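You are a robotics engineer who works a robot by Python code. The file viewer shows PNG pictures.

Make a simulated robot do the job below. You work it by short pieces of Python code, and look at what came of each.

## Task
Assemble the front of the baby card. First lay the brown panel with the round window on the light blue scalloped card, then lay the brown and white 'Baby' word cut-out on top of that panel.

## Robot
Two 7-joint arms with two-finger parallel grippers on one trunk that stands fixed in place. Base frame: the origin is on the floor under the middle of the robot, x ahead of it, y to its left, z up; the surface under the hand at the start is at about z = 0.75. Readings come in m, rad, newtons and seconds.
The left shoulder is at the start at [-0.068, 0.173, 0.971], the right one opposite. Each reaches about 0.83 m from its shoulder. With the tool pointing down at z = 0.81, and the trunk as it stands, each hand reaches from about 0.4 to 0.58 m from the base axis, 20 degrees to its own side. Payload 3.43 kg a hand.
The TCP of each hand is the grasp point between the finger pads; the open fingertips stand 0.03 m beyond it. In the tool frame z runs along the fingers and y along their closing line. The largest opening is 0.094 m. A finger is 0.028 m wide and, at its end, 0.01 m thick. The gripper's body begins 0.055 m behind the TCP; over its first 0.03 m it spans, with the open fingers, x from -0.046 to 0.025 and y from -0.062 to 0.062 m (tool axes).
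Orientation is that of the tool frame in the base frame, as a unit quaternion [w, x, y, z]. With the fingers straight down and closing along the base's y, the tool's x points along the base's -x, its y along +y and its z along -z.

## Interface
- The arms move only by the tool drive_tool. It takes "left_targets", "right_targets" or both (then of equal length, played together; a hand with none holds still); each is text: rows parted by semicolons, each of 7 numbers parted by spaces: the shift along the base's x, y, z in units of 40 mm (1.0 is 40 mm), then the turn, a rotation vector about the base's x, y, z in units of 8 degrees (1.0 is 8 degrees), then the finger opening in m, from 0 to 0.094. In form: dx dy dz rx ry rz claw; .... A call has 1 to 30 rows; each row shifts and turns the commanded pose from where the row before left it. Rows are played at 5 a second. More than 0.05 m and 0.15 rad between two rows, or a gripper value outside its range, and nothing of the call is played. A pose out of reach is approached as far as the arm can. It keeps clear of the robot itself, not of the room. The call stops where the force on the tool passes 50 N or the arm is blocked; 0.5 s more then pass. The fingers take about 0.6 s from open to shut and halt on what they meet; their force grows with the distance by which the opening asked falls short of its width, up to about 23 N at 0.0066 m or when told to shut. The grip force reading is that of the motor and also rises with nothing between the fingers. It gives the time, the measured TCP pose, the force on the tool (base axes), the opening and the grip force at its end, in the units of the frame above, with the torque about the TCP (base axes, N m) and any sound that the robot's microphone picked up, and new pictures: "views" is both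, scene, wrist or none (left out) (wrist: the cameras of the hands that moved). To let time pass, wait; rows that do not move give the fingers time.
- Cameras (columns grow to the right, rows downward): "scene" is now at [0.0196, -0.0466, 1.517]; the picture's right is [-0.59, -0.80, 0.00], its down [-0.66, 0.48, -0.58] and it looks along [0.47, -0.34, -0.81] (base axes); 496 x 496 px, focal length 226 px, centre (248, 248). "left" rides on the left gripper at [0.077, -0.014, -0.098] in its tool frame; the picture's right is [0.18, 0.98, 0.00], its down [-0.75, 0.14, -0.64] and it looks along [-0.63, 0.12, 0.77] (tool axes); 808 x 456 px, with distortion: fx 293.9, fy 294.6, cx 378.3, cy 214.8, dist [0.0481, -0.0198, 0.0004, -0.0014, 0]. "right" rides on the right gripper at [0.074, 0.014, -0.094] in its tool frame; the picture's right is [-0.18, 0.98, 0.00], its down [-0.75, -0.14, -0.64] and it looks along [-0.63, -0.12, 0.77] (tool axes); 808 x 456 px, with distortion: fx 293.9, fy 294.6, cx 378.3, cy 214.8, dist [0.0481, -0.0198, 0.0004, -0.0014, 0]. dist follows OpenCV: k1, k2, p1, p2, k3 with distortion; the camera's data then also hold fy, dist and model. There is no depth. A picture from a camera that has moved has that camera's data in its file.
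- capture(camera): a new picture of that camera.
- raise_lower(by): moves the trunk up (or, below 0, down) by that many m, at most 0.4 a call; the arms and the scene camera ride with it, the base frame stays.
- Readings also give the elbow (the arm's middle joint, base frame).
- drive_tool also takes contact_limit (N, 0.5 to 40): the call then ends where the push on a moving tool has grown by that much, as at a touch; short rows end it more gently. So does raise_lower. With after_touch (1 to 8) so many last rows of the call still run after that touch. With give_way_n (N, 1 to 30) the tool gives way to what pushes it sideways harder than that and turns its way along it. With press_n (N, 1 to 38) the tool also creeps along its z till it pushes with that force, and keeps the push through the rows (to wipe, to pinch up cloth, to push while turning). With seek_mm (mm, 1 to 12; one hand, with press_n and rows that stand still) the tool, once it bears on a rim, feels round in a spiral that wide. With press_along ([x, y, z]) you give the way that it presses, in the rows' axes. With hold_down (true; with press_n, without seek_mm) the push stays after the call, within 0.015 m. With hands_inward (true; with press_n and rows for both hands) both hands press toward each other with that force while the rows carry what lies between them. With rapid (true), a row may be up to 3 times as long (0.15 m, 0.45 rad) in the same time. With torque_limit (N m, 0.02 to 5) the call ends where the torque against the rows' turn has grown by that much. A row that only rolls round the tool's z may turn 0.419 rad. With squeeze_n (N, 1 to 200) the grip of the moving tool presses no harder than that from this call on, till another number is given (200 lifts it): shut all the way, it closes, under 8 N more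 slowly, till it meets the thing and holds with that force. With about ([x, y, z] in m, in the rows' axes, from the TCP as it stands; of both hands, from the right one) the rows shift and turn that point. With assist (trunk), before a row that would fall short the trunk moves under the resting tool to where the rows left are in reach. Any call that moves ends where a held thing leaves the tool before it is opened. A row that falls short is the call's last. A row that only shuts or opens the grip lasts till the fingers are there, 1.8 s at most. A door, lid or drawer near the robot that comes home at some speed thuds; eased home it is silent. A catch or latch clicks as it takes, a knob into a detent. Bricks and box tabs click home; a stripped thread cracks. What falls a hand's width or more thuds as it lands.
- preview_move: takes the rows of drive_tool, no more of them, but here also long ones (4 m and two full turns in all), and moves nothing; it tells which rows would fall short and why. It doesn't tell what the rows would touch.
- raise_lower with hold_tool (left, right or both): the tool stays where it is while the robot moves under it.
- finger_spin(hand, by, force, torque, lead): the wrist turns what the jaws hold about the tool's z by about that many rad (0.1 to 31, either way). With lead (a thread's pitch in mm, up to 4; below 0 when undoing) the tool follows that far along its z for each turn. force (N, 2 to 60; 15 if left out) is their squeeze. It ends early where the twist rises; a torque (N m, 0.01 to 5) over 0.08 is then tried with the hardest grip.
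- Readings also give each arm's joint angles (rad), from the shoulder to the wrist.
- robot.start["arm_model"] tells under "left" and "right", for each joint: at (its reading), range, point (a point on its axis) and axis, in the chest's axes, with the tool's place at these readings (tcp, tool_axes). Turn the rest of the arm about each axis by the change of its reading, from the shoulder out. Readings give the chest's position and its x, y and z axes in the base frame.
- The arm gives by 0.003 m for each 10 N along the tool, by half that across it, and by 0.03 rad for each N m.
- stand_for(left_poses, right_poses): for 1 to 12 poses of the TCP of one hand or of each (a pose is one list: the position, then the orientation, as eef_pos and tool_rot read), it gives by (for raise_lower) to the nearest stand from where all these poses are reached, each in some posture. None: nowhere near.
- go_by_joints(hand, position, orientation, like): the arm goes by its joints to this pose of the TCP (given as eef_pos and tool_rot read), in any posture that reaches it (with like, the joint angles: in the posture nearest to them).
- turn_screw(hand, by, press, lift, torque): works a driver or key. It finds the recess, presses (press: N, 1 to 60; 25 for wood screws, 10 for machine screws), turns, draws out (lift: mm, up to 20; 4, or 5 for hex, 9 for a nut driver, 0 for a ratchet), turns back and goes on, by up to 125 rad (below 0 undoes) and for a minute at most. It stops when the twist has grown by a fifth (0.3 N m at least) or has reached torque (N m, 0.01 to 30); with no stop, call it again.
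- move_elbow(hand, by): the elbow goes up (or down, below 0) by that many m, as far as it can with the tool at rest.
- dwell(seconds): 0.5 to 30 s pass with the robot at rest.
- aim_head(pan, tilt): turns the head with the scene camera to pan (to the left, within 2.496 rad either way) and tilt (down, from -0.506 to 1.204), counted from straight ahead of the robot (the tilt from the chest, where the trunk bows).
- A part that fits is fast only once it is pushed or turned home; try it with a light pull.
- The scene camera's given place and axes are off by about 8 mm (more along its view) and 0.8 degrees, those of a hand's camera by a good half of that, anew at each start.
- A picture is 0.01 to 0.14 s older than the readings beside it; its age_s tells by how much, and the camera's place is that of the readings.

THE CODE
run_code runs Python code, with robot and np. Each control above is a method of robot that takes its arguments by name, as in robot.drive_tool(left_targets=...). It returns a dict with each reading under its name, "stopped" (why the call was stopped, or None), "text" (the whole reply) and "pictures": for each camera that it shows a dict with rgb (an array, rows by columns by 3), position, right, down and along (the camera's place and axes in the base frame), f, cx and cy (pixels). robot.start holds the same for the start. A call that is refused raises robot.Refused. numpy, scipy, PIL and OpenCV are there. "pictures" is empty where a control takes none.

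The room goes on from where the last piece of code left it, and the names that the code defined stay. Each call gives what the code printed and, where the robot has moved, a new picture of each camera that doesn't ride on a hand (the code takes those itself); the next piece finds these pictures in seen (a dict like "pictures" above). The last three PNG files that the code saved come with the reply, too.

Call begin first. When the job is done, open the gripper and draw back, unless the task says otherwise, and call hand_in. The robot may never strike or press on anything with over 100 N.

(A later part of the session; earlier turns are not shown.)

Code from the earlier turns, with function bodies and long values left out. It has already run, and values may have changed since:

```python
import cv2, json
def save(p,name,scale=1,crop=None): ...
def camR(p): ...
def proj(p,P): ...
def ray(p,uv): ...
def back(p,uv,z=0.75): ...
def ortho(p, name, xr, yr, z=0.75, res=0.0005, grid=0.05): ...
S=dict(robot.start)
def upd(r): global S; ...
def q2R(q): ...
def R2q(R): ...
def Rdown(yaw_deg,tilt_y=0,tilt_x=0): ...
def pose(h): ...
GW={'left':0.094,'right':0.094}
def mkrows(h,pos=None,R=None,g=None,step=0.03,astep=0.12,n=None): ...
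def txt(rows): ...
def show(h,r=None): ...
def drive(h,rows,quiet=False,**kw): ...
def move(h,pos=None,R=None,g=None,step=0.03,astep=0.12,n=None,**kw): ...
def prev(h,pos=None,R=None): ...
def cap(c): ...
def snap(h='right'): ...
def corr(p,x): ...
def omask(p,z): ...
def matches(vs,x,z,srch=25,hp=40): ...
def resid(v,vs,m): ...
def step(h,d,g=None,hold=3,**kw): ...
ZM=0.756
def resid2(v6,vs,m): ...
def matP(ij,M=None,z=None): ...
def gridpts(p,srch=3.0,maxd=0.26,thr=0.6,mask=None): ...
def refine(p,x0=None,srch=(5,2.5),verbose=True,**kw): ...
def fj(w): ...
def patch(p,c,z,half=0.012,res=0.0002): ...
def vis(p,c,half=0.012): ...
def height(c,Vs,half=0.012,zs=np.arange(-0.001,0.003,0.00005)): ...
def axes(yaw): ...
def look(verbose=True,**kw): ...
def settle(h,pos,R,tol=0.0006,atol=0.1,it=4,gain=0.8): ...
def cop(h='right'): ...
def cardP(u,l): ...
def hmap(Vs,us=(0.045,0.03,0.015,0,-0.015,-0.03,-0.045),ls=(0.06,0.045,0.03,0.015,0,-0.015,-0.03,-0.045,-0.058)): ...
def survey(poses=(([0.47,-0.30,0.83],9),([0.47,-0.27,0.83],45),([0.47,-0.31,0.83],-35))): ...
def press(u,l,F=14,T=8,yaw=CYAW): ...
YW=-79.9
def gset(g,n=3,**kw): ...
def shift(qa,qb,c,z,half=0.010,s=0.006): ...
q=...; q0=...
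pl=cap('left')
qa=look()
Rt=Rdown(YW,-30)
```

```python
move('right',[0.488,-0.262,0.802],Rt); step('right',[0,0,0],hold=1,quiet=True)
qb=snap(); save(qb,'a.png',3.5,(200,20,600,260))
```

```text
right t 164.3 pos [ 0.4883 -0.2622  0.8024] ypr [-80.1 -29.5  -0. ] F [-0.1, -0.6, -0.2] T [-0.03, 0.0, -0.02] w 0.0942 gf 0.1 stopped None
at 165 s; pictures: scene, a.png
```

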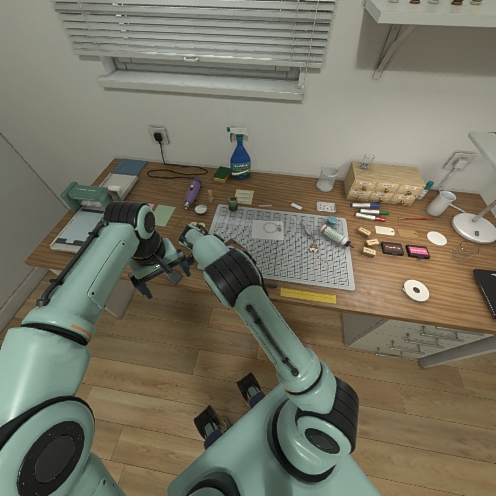

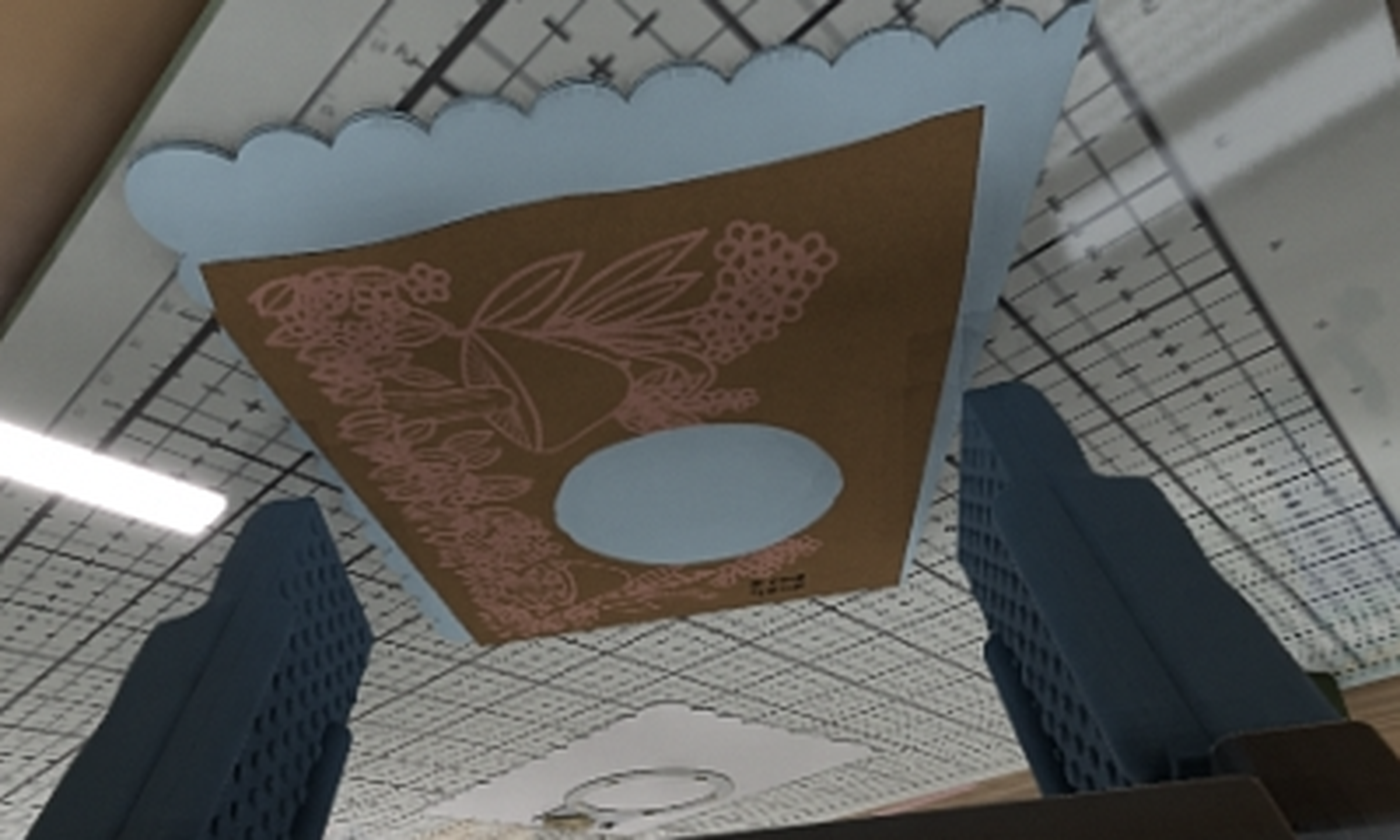

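```python
move('right',[0.495,-0.29,0.82],Rdown(YW),g=0.094)
gset(0.002,4)
move('right',[0.5045,-0.3020,0.805],Rdown(YW))
settle('right',[0.5050,-0.3020,0.797],Rdown(YW),it=3,gain=0.6)
q=look(); qh=q
ortho(q,'o.png',(0.40,0.57),(-0.39,-0.20),z=ZM+0.003,res=0.0002,grid=0.02)
```

```text
right t 166.3 pos [ 0.4961 -0.2898  0.8212] ypr [-80.   -0.2   0.1] F [0.1, 0.2, 0.4] T [-0.02, 0.01, 0.04] w 0.0942 gf 0.0 stopped None
right t 167.9 pos [ 0.496  -0.2897  0.8207] ypr [-80.   -0.2  -0. ] F [0.9, -0.4, 0.6] T [-0.02, 0.02, 0.02] w 0.0015 gf 0.1 stopped None
right t 168.7 pos [ 0.5036 -0.3019  0.8053] ypr [-80.1  -0.2  -0. ] F [0.4, -0.3, 0.5] T [-0.01, -0.02, -0.03] w 0.0015 gf 0.0 stopped None
right t 170.9 pos [ 0.5052 -0.3035  0.7988] ypr [-79.6  -0.1  -0.2] F [-0.1, 0.2, -0.3] T [0.01, -0.01, 0.01] w 0.0015 gf 0.1 stopped None
15 med px 0.05 [  9.4   0.4 -14.6   6.1   2.7 -11. ]
visual tcp [ 0.5058 -0.3031  0.7992] tip [ 0.5058 -0.3031  0.7689] [-7.948e+01  7.000e-02 -1.000e-02]
at 171 s; pictures: scene, o.png
```

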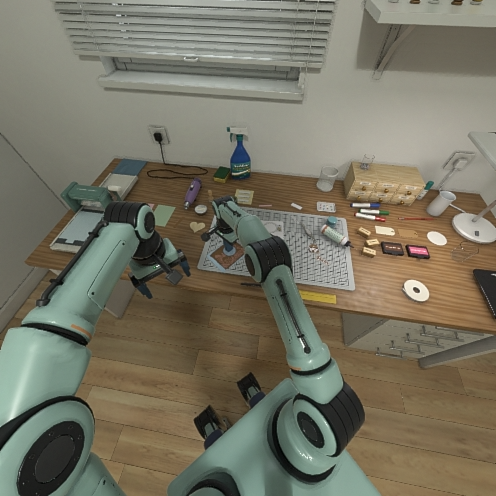

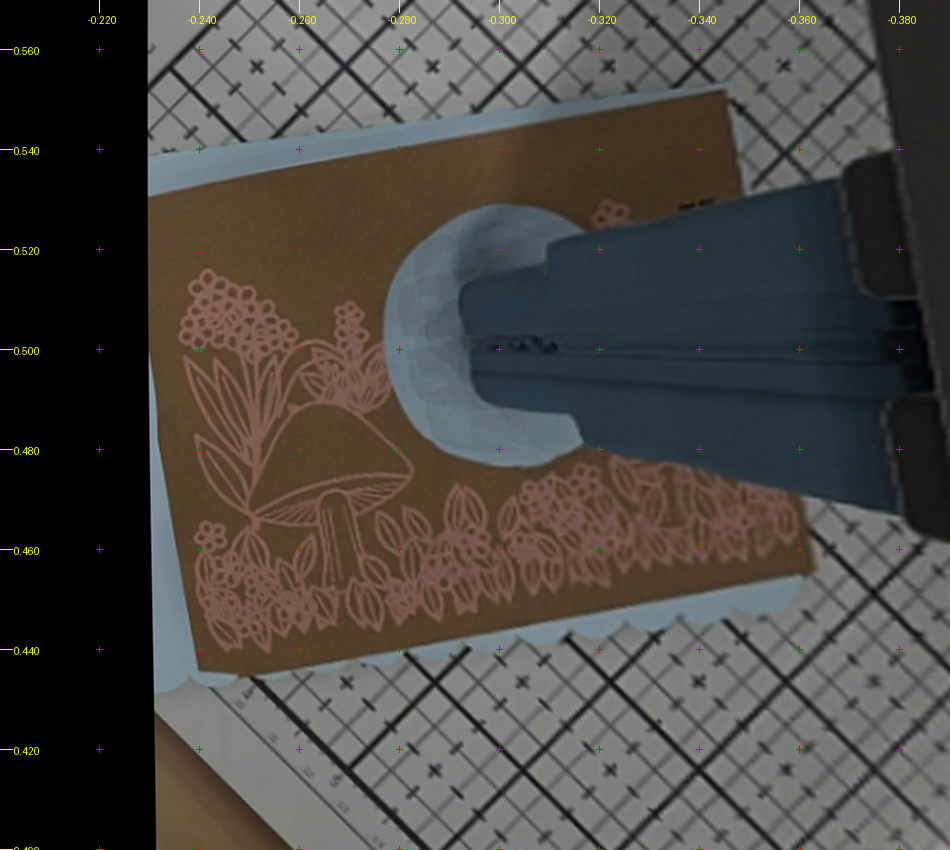

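```python
d=np.array([-0.0028,0.0008,0.7915-q['vp'][2]])
r=drive('right',[list(d/4/0.04)+[0,0,0,GW['right']]]*4+[[0]*6+[GW['right']]]*2)
q=look(); print(shift(qh,q,(0.47,-0.275),ZM+0.004))
r=drive('right',[[0,0,-0.0008/0.04,0,0,0,GW['right']]]*10,contact_limit=2.5)
r=upd(robot.dwell(seconds=1)); show('right')
q=look(); print(shift(qh,q,(0.47,-0.275),ZM+0.004))
ortho(q,'o.png',(0.40,0.57),(-0.39,-0.20),z=ZM+0.003,res=0.0002,grid=0.02)
```

```text
right t 172.1 pos [ 0.5027 -0.3005  0.7891] ypr [-79.6  -0.2  -0. ] F [0.7, -1.0, 0.3] T [0.03, 0.07, 0.01] w 0.0015 gf 0.0 stopped None
13 med px 0.05 [  9.4  -1.9 -14.1   7.6   2.1 -11.1]
visual tcp [ 0.5009 -0.3006  0.789 ] tip [ 0.5009 -0.3006  0.7587] [-7.947e+01  2.000e-02  7.000e-02]
[-0.   -0.    0.96]
right t 174.2 pos [ 0.5018 -0.3004  0.7855] ypr [-79.6  -0.2  -0. ] F [0.6, 0.7, 1.0] T [-0.01, -0.02, -0.01] w 0.0015 gf 0.0 stopped stopped in row 8 (right hand): the force on the tool changed by as much as was asked; the commanded pose now lies on the row's line, as far along as the tool got
right t 175.2 pos [ 0.5018 -0.3004  0.7856] ypr [-79.6  -0.2  -0. ] F [0.0, -0.9, 0.7] T [0.02, -0.04, 0.0] w 0.0015 gf 0.0 stopped None
12 med px 0.07 [  8.5  -1.4 -13.8   6.1   3.5  -9.4]
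visual tcp [ 0.5006 -0.3011  0.7851] tip [ 0.5006 -0.301   0.7548] [-79.57   0.1    0.16]
[0.4  0.4  0.94]
at 175 s; pictures: scene, o.png
```

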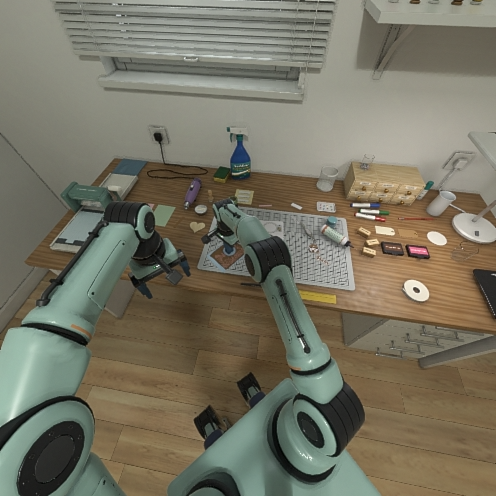

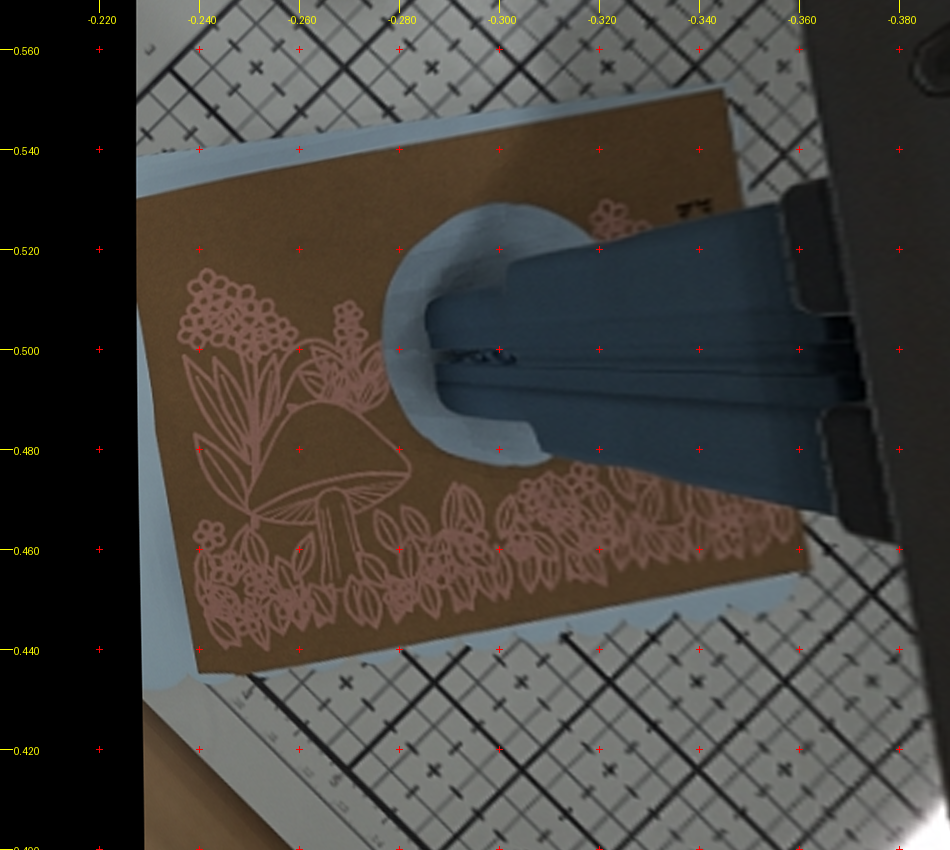

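```python
qc=q
for i in range(5):
    step('right',[0.0005,0,0.0004],hold=2)
    if S['right_eef_pos'][2]>=0.7861: break
q=look(); print(shift(qh,q,(0.47,-0.275),ZM+0.004))
for g in (0.008,0.0115,0.015):
    gset(g,4); q=look(False); print('panel shift mm',shift(qh,q,(0.47,-0.275),ZM+0.004))
    if g-S['right_gripper_width']>0.001: break
ortho(q,'o.png',(0.40,0.57),(-0.39,-0.20),z=ZM+0.003,res=0.0002,grid=0.02)
```

```text
right t 175.8 pos [ 0.5018 -0.3005  0.7856] ypr [-79.6  -0.2  -0. ] F [0.1, 0.5, 1.5] T [0.02, -0.03, 0.01] w 0.0015 gf 0.0 stopped None
right t 176.5 pos [ 0.5027 -0.3013  0.7858] ypr [-79.6  -0.2  -0. ] F [0.3, -0.5, -0.2] T [-0.02, -0.02, 0.03] w 0.0015 gf 0.1 stopped None
right t 177.2 pos [ 0.503  -0.3024  0.787 ] ypr [-79.6  -0.2  -0. ] F [0.8, -0.3, 0.4] T [-0.03, 0.02, -0.02] w 0.0015 gf 0.0 stopped None
14 med px 0.05 [  9.8  -0.1 -14.6   7.9   3.7  -8.7]
visual tcp [ 0.5026 -0.3016  0.7873] tip [ 0.5026 -0.3016  0.757 ] [-7.961e+01  1.100e-01  5.000e-02]
[ 0.8  -0.4   0.95]
right t 178.4 pos [ 0.5047 -0.3025  0.7877] ypr [-80.2  -0.1   0.1] F [0.2, -0.4, 0.7] T [-0.03, 0.02, 0.01] w 0.009 gf 0.1 stopped None
panel shift mm [ 0.8  -0.4   0.95]
right t 179.4 pos [ 0.5046 -0.3025  0.7877] ypr [-80.2  -0.1   0.1] F [-0.2, -0.8, 0.0] T [0.01, 0.01, -0.01] w 0.0109 gf 0.0 stopped None
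panel shift mm [ 0.4  -0.2   0.95]
right t 180.6 pos [ 0.5047 -0.3025  0.7877] ypr [-80.   -0.1   0.1] F [0.7, -0.1, 0.6] T [0.0, 0.0, -0.04] w 0.0135 gf 0.0 stopped None
panel shift mm [ 0.6  -0.2   0.93]
at 181 s; pictures: scene, o.png
```

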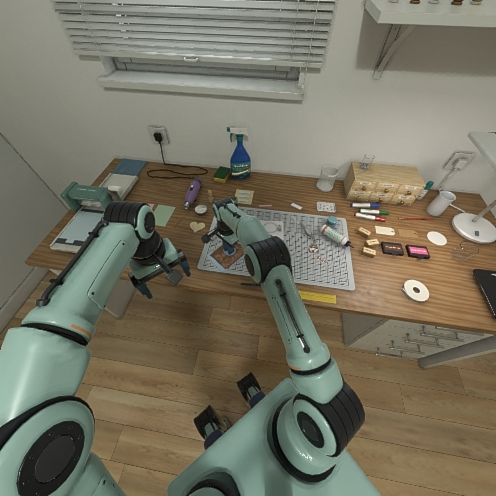

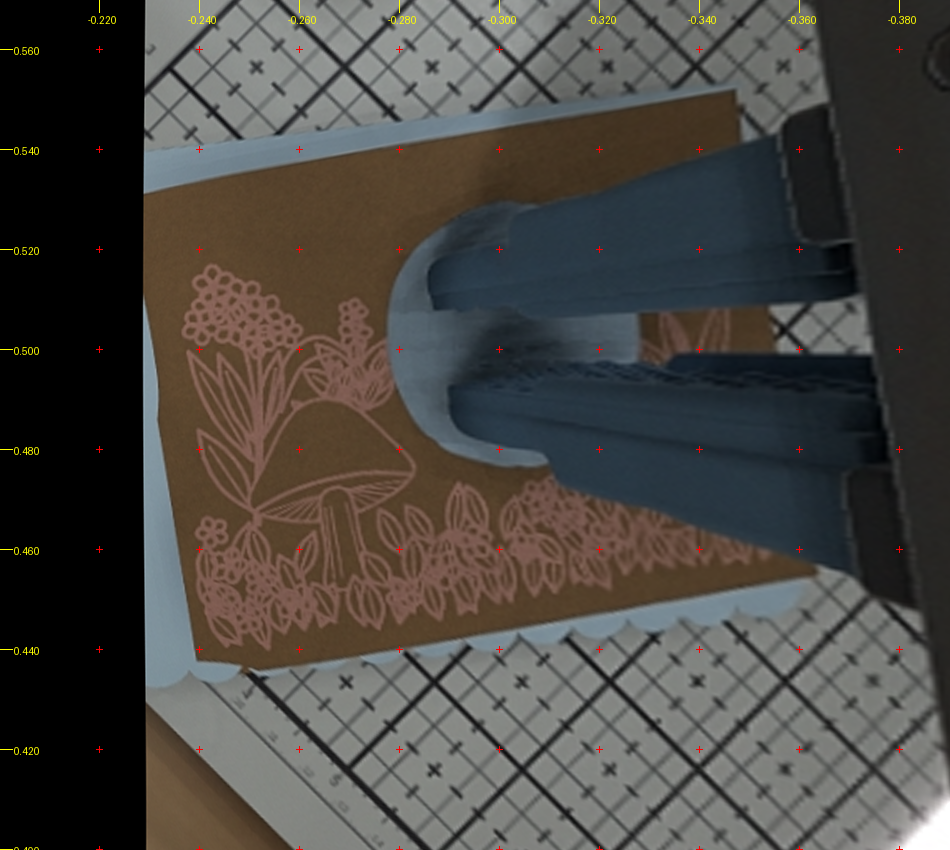

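```python
qi=q
r=drive('right',[[0,0,0.0012/0.04,0,0,0,GW['right']]]*6+[[0]*6+[GW['right']]]*2)
q=look()
save(qi,'a.png',2.5,(130,0,600,270)); save(q,'b.png',2.5,(130,0,600,270))
pl=cap('left'); save(pl,'l.png',5,(60,40,280,200))
```

```text
right t 182.3 pos [ 0.5034 -0.3009  0.7937] ypr [-80.   -0.1   0.1] F [0.8, -0.3, 0.3] T [-0.02, 0.0, -0.01] w 0.0135 gf 0.0 stopped None
15 med px 0.05 [  9.3  -0.4 -14.4   6.5   2.7  -9.6]
visual tcp [ 0.503  -0.3008  0.7939] tip [ 0.5031 -0.3007  0.7636] [-79.97   0.13   0.22]
at 182 s; pictures: scene, a.png, b.png, l.png
```

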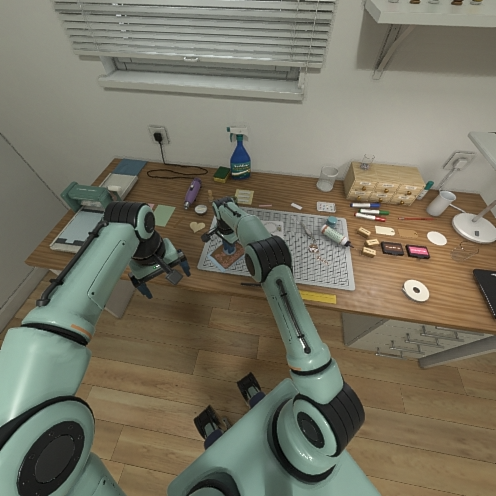

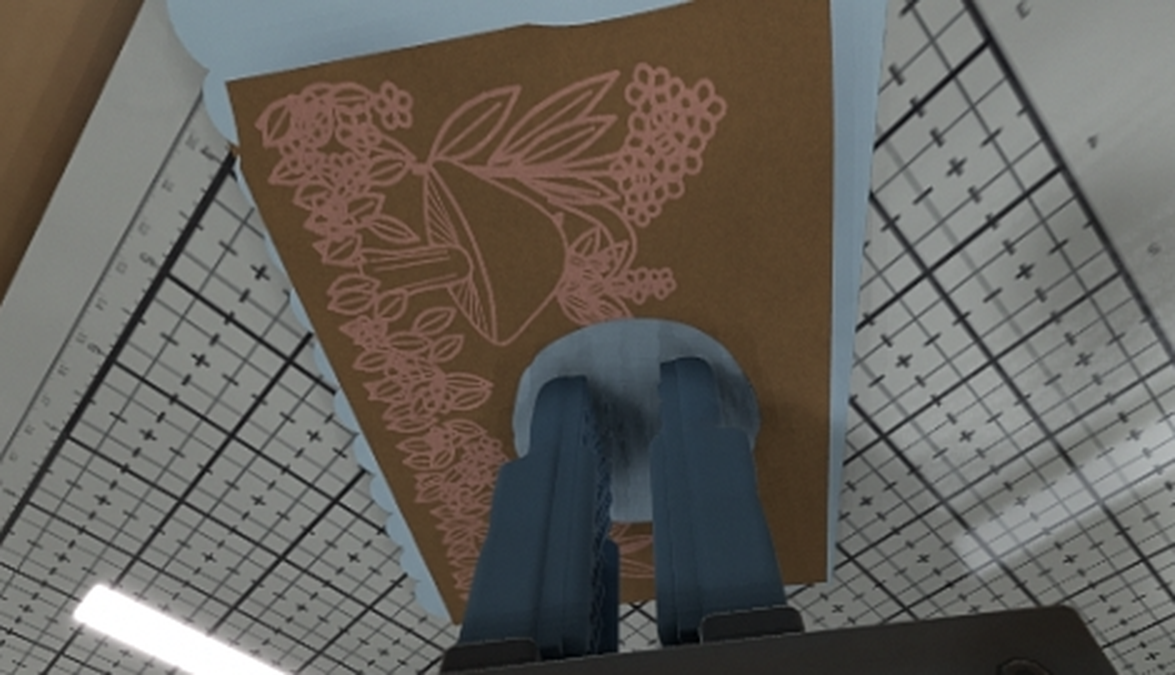

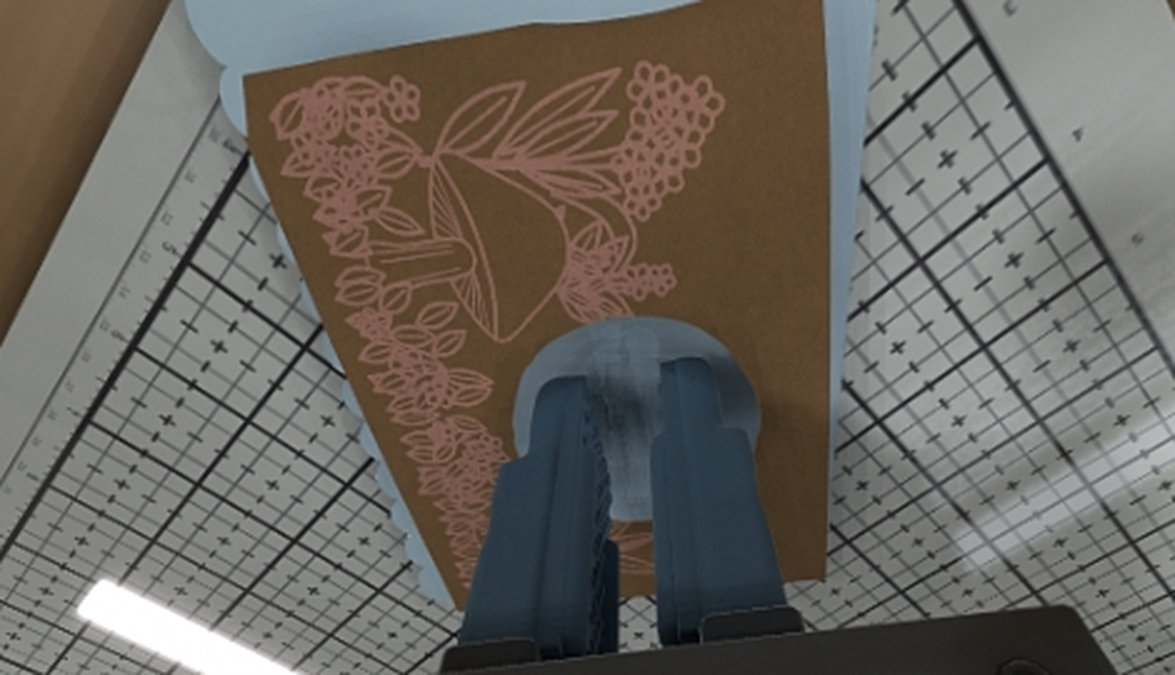

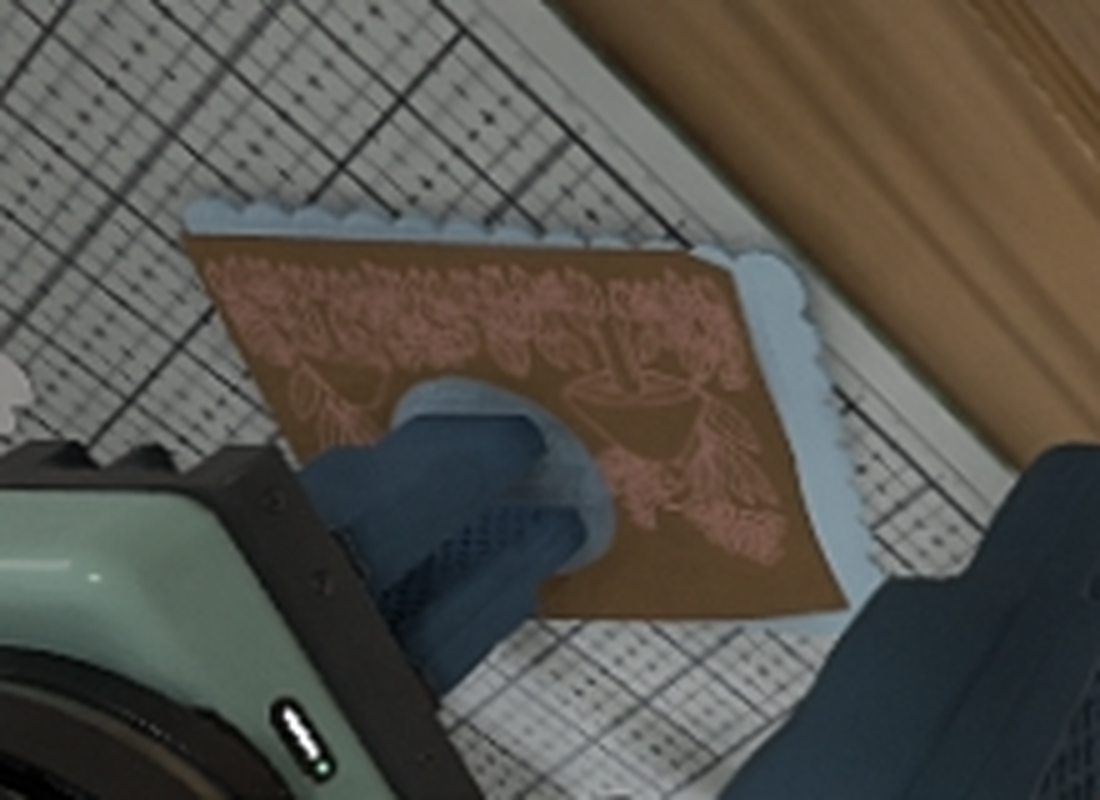

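```python
r=drive('right',[[0,0,0.002/0.04,0,0,0,GW['right']]]*6+[[0]*6+[GW['right']]]*3)
q=look()
save(q,'b.png',2.5,(130,0,600,270))
pl=cap('left'); save(pl,'l.png',5,(60,40,280,200))
```

```text
right t 184.2 pos [ 0.5032 -0.3006  0.8059] ypr [-80.   -0.1   0.1] F [0.4, 0.1, 0.2] T [0.01, -0.02, -0.01] w 0.0135 gf 0.1 stopped None
14 med px 0.07 [  9.8   0.2 -13.3   6.4   5.   -9.2]
visual tcp [ 0.5032 -0.2995  0.8048] tip [ 0.5033 -0.2994  0.7745] [-79.99   0.26   0.23]
at 184 s; pictures: scene, b.png, l.png
```

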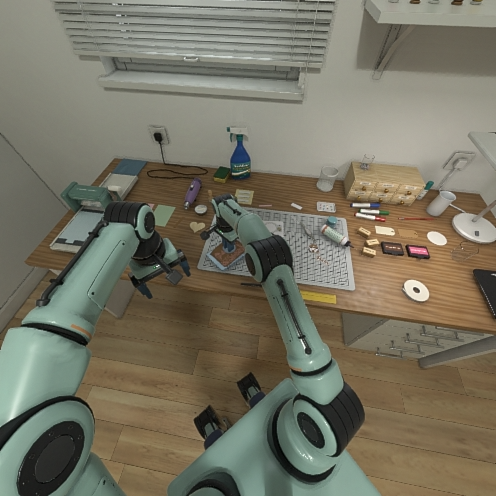

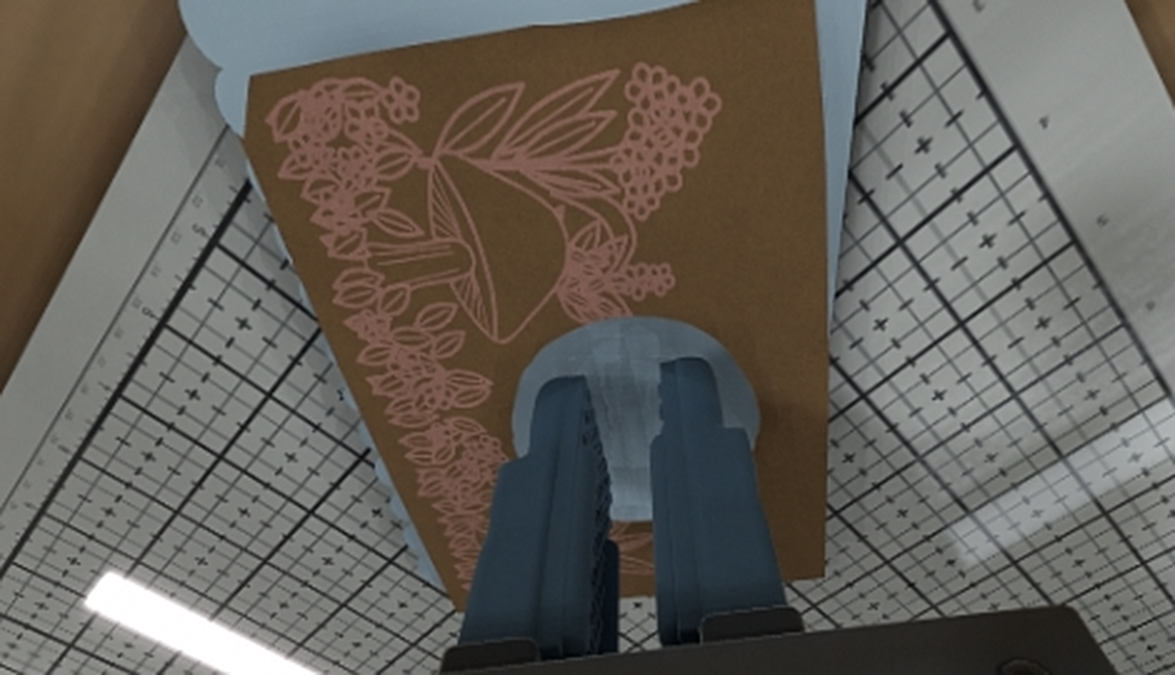

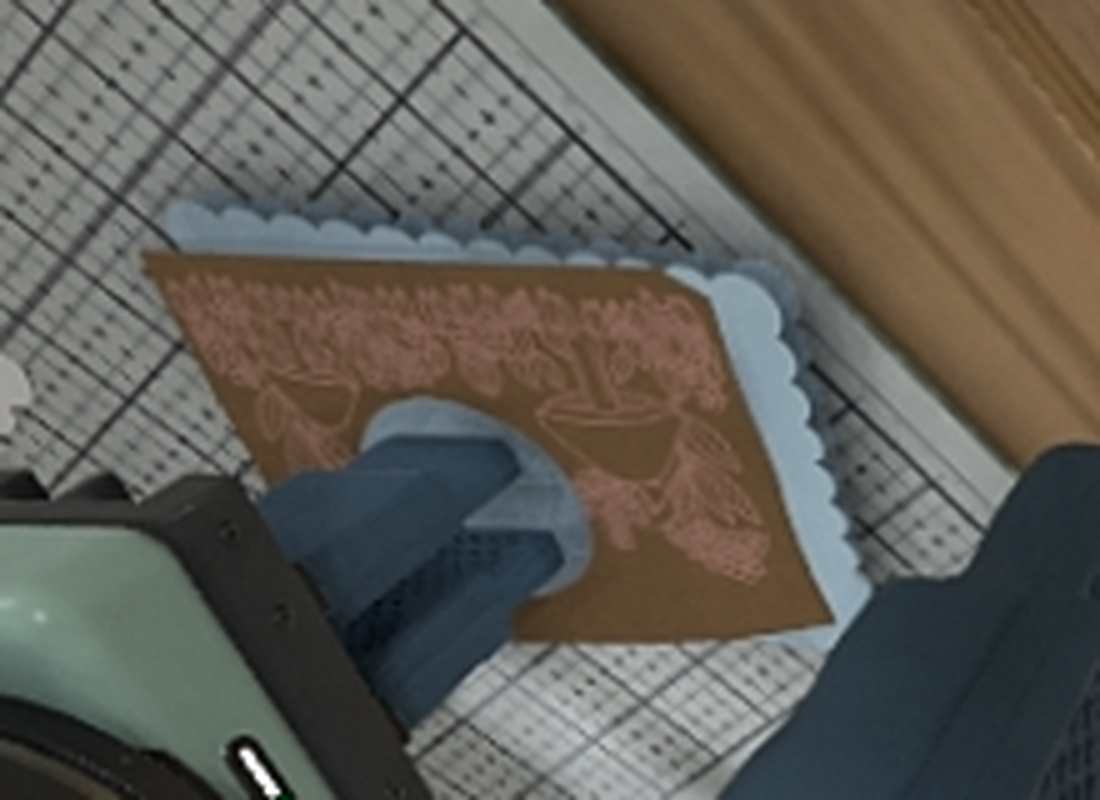

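```python
r=drive('right',[[0,0,-0.002/0.04,0,0,0,GW['right']]]*5+[[0]*6+[GW['right']]]*2)
RL=Rdown(-82,-42)
edge=np.array([0.013,0,0.030])
CP=np.array([0.475,-0.224,ZM+0.0005])
PL=CP-RL.apply(edge); print(PL)
prev('left',PL+np.array([0,0.05,0.06]),RL)
prev('left',PL+np.array([0,0.0,0.02]),RL)
prev('left',PL,RL)
print(S['right_elbow'],S['left_elbow'])
```

```text
right t 185.7 pos [ 0.504  -0.3007  0.7964] ypr [-80.2  -0.2  -0. ] F [0.0, 0.1, -0.4] T [0.0, -0.01, 0.0] w 0.0135 gf 0.0 stopped None
[ 0.47355079 -0.2136883   0.78749304]
every row is in reach
every row is in reach
every row is in reach
[0.2221, -0.2469, 1.093] [0.1208, 0.1458, 1.227]
at 186 s; pictures: scene
```

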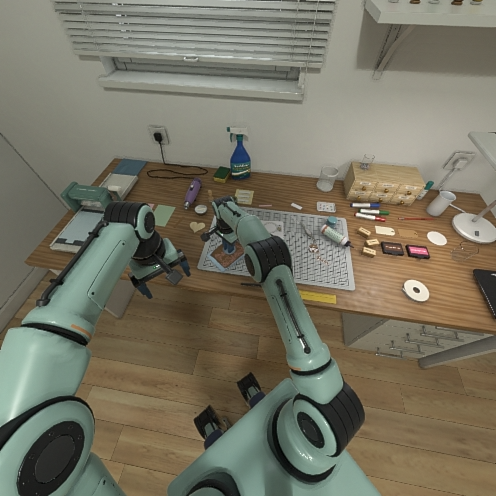

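```python
move('left',[0.45,-0.07,0.90],RL,g=0.052)
move('left',PL+np.array([0,0.06,0.035]),RL,step=0.02)
print(S['text'][-250:])
pl=snap('left'); save(pl,'l.png',1.5)
pr=snap('right'); save(pr,'r.png',1.5)
```

```text
left t 189.1 pos [ 0.4496 -0.07    0.8978] ypr [-81.7 -42.   -0.1] F [-0.2, 0.2, -0.3] T [0.01, 0.02, 0.01] w 0.0527 gf 0.0 stopped None
left t 190.7 pos [ 0.473  -0.1535  0.822 ] ypr [-82.3 -42.   -0. ] F [0.8, 0.5, 0.5] T [0.01, -0.02, 0.01] w 0.0527 gf 0.0 stopped None
s allow a turn about the tool's z of: [2.269, -4.712]
trunk travel left (down, up): [-0.25, 0.086]
chest position: [-0.0983, -0.0007, 0.9768]
chest axes: [[0.9866, 0.0, -0.1634], [0.0, 1.0, 0.0], [0.1634, 0.0, 0.9866]]
head pan, tilt: [-0.635, 0.953]
at 191 s; pictures: scene, l.png, r.png
```

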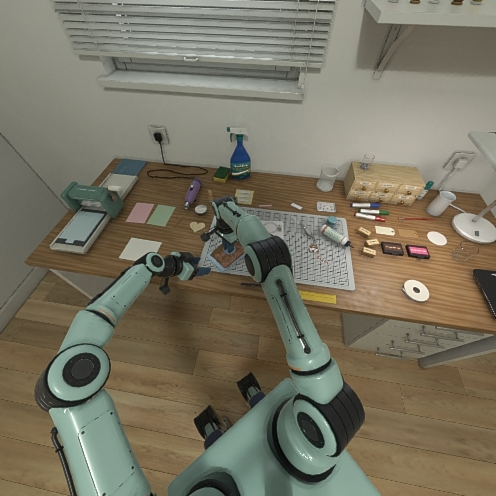

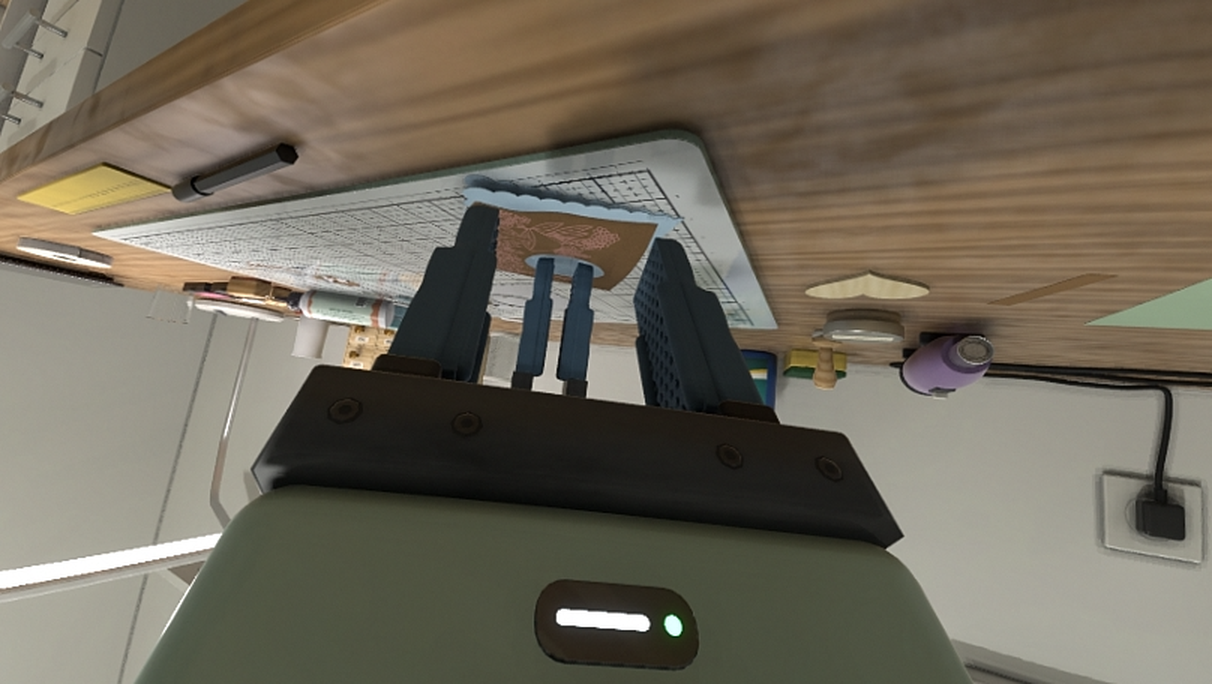

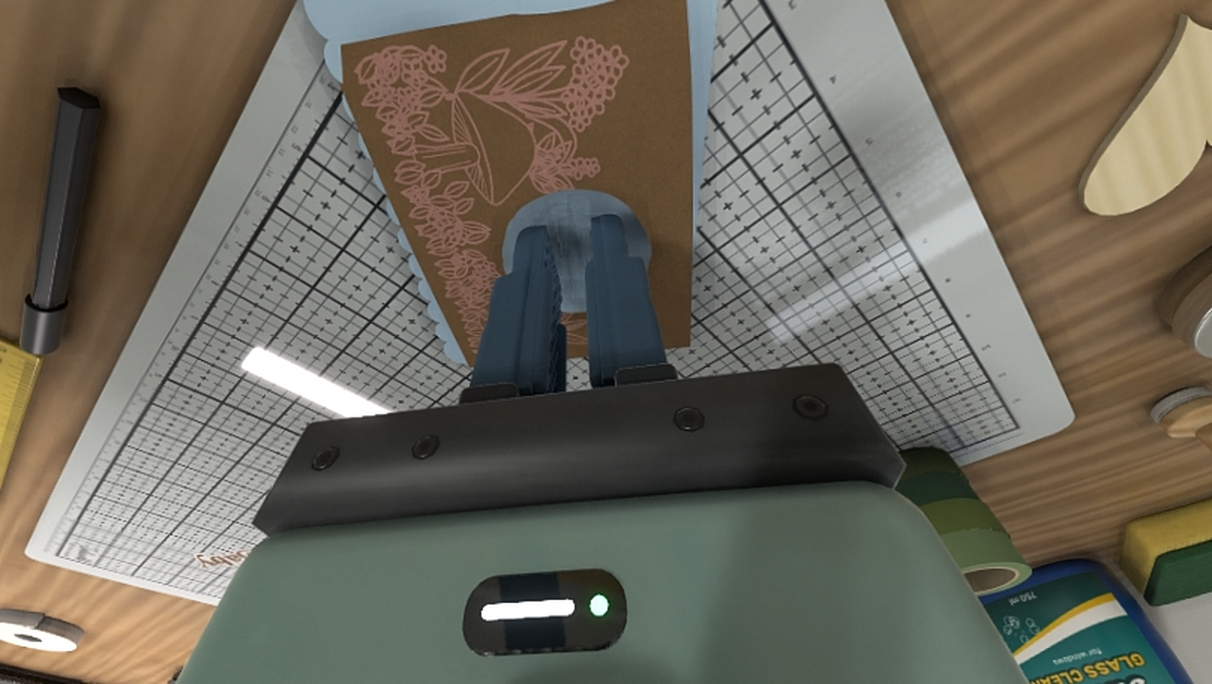

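```python
move('left',PL+np.array([0,0.02,0.022]),RL,step=0.01)
move('left',PL+np.array([0,0.0,0.016]),RL,step=0.005)
step('left',[0,0,0],hold=2)
print(S['text'][-450:])
pl=snap('left'); save(pl,'l.png',5,(270,90,520,240))
q=look(); save(q,'r.png',3.5,(170,0,510,160))
P,R=pose('left'); print(P+R.apply(edge))
ortho(q,'o.png',(0.41,0.55),(-0.30,-0.20),z=ZM+0.008,res=0.00014,grid=0.01)
```

```text
left t 192.1 pos [ 0.4752 -0.1938  0.8089] ypr [-82.2 -42.   -0.2] F [0.0, -0.1, 0.0] T [0.02, 0.03, 0.02] w 0.0527 gf 0.0 stopped None
left t 193.6 pos [ 0.4723 -0.2127  0.8057] ypr [-82.  -41.5   0.3] F [0.3, 0.0, 0.2] T [0.02, -0.01, 0.02] w 0.0527 gf 0.1 stopped None
left t 194.2 pos [ 0.4723 -0.2129  0.8058] ypr [-82.  -41.5   0.3] F [0.2, 0.3, -0.2] T [0.03, 0.04, 0.0] w 0.0527 gf 0.1 stopped None
torque: [-0.03, 0.02, -0.03]
right_gripper_width: 0.0135
right_grasp_force: 0.0
right_joint angles: [0.002, 0.869, -0.309, 0.922, -0.087, 1.143, 1.218]
right_elbow: [0.2246, -0.2444, 1.092]
left joints allow a turn about the tool's z of: [2.269, -4.538]
trunk travel left (down, up): [-0.25, 0.086]
chest position: [-0.0983, -0.0007, 0.9768]
chest axes: [[0.9866, 0.0, -0.1634], [0.0, 1.0, 0.0], [0.1634, 0.0, 0.9866]]
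head pan, tilt: [-0.635, 0.953]
15 med px 0.06 [  9.8  -0.5 -14.4   7.7   1.5 -11. ]
visual tcp [ 0.5035 -0.3002  0.7968] tip [ 0.5036 -0.3001  0.7665] [-8.005e+01  6.000e-02  1.500e-01]
[ 0.4738511 -0.2229431  0.7747238]
at 194 s; pictures: scene, l.png, r.png, o.png
```

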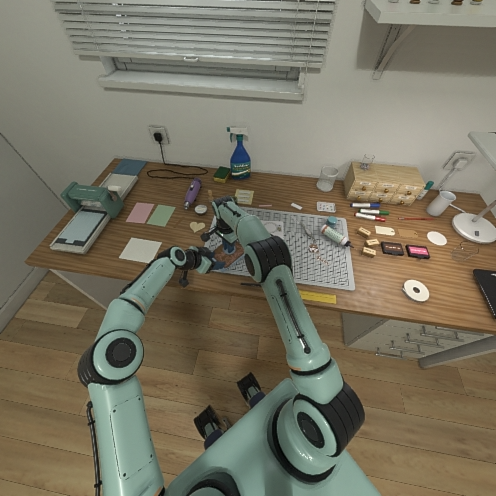

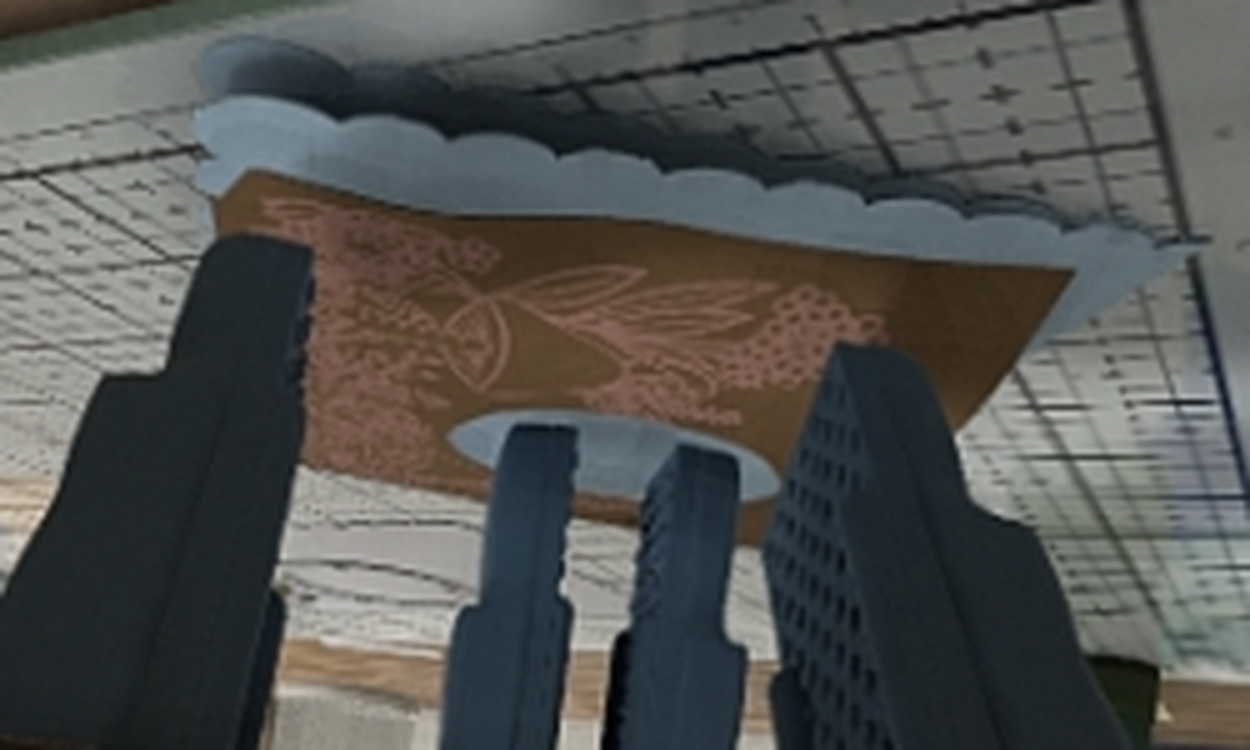

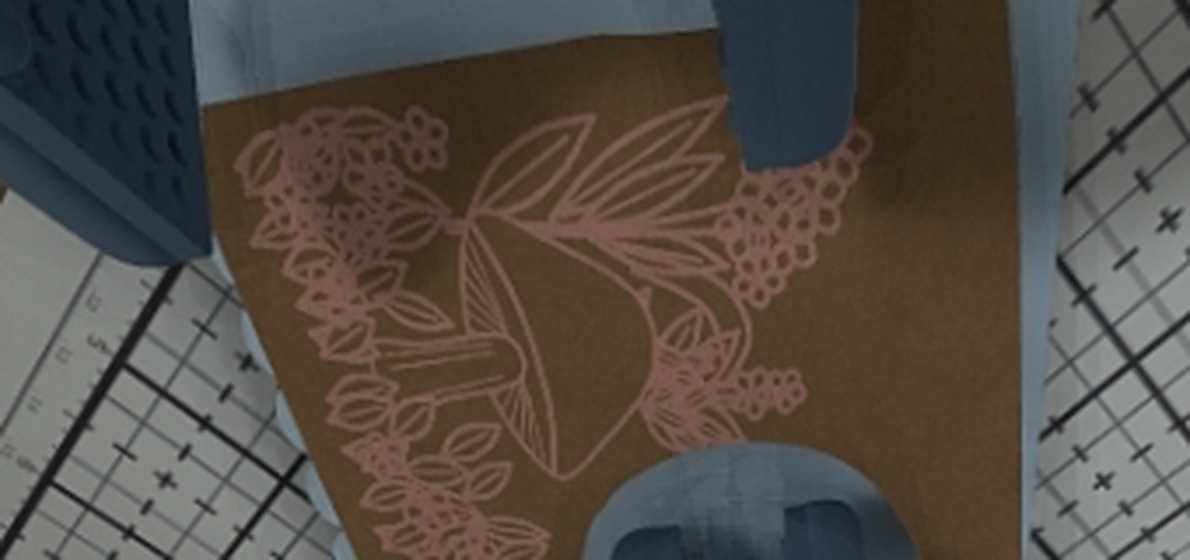

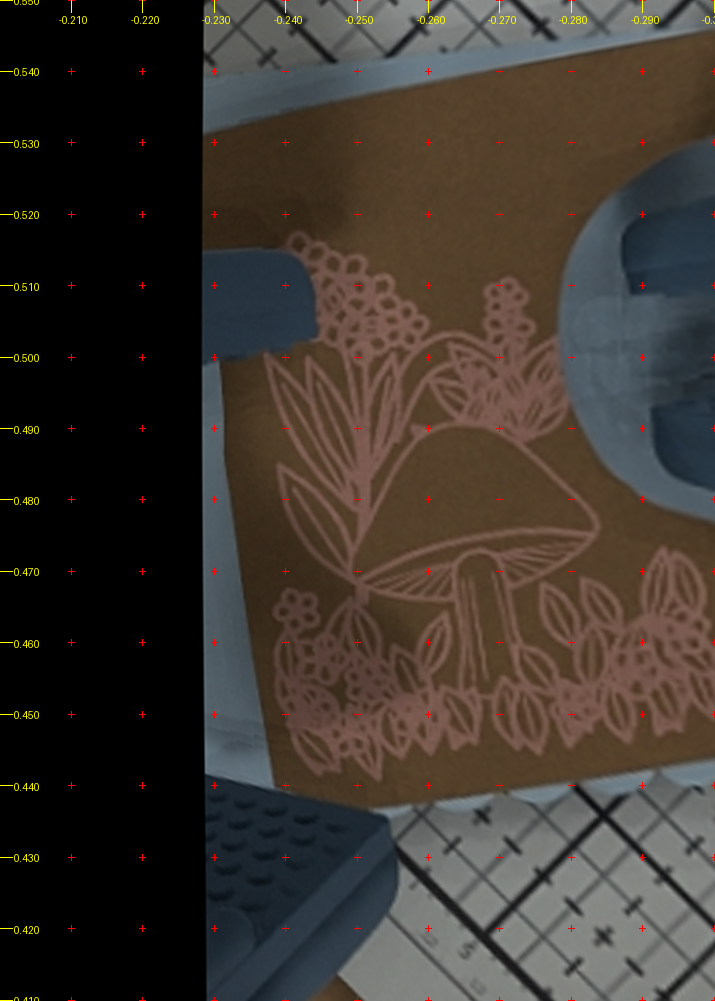

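```python
d=np.array([0.0005,-0.002,-0.012])
r=drive('left',[list(d/8/0.04)+[0,0,0,GW['left']]]*8+[[0]*6+[GW['left']]]*2)
pl=snap('left'); save(pl,'l1.png',5,(270,90,520,240))
r=drive('left',[[0,0,-0.001/0.04,0,0,0,GW['left']]]*12,contact_limit=4)
r=upd(robot.dwell(seconds=0.5)); show('left'); show('right')
pl=snap('left'); save(pl,'l2.png',5,(270,90,520,240))
q=look(); save(q,'r.png',3.5,(170,0,510,160))
```

```text
left t 196.5 pos [ 0.4738 -0.2161  0.7926] ypr [-82.1 -41.5   0.5] F [1.0, -0.1, 0.5] T [0.03, 0.01, 0.0] w 0.0527 gf 0.0 stopped None
left t 198.9 pos [ 0.4733 -0.2153  0.7874] ypr [-81.9 -41.6   0.3] F [0.0, 0.1, 0.5] T [-0.04, 0.03, -0.03] w 0.0527 gf 0.0 stopped stopped in row 9 (left hand): the force on the tool changed by as much as was asked; the commanded pose now lies on the row's line, as far along as the tool got
left t 199.4 pos [ 0.4733 -0.2153  0.7875] ypr [-81.9 -41.5   0.4] F [-0.3, 0.7, 1.3] T [0.0, 0.0, -0.01] w 0.0527 gf 0.1 stopped None
right t 199.4 pos [ 0.5039 -0.3006  0.7965] ypr [-80.2  -0.1   0.1] F [0.7, 0.2, -0.1] T [0.0, 0.0, -0.04] w 0.0136 gf 0.0 stopped None
15 med px 0.05 [  9.8  -0.5 -14.4   7.5   1.8 -11.1]
visual tcp [ 0.5034 -0.3     0.7968] tip [ 0.5034 -0.3     0.7665] [-8.004e+01  8.000e-02  1.600e-01]
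at 199 s; pictures: scene, l1.png, l2.png, r.png
```

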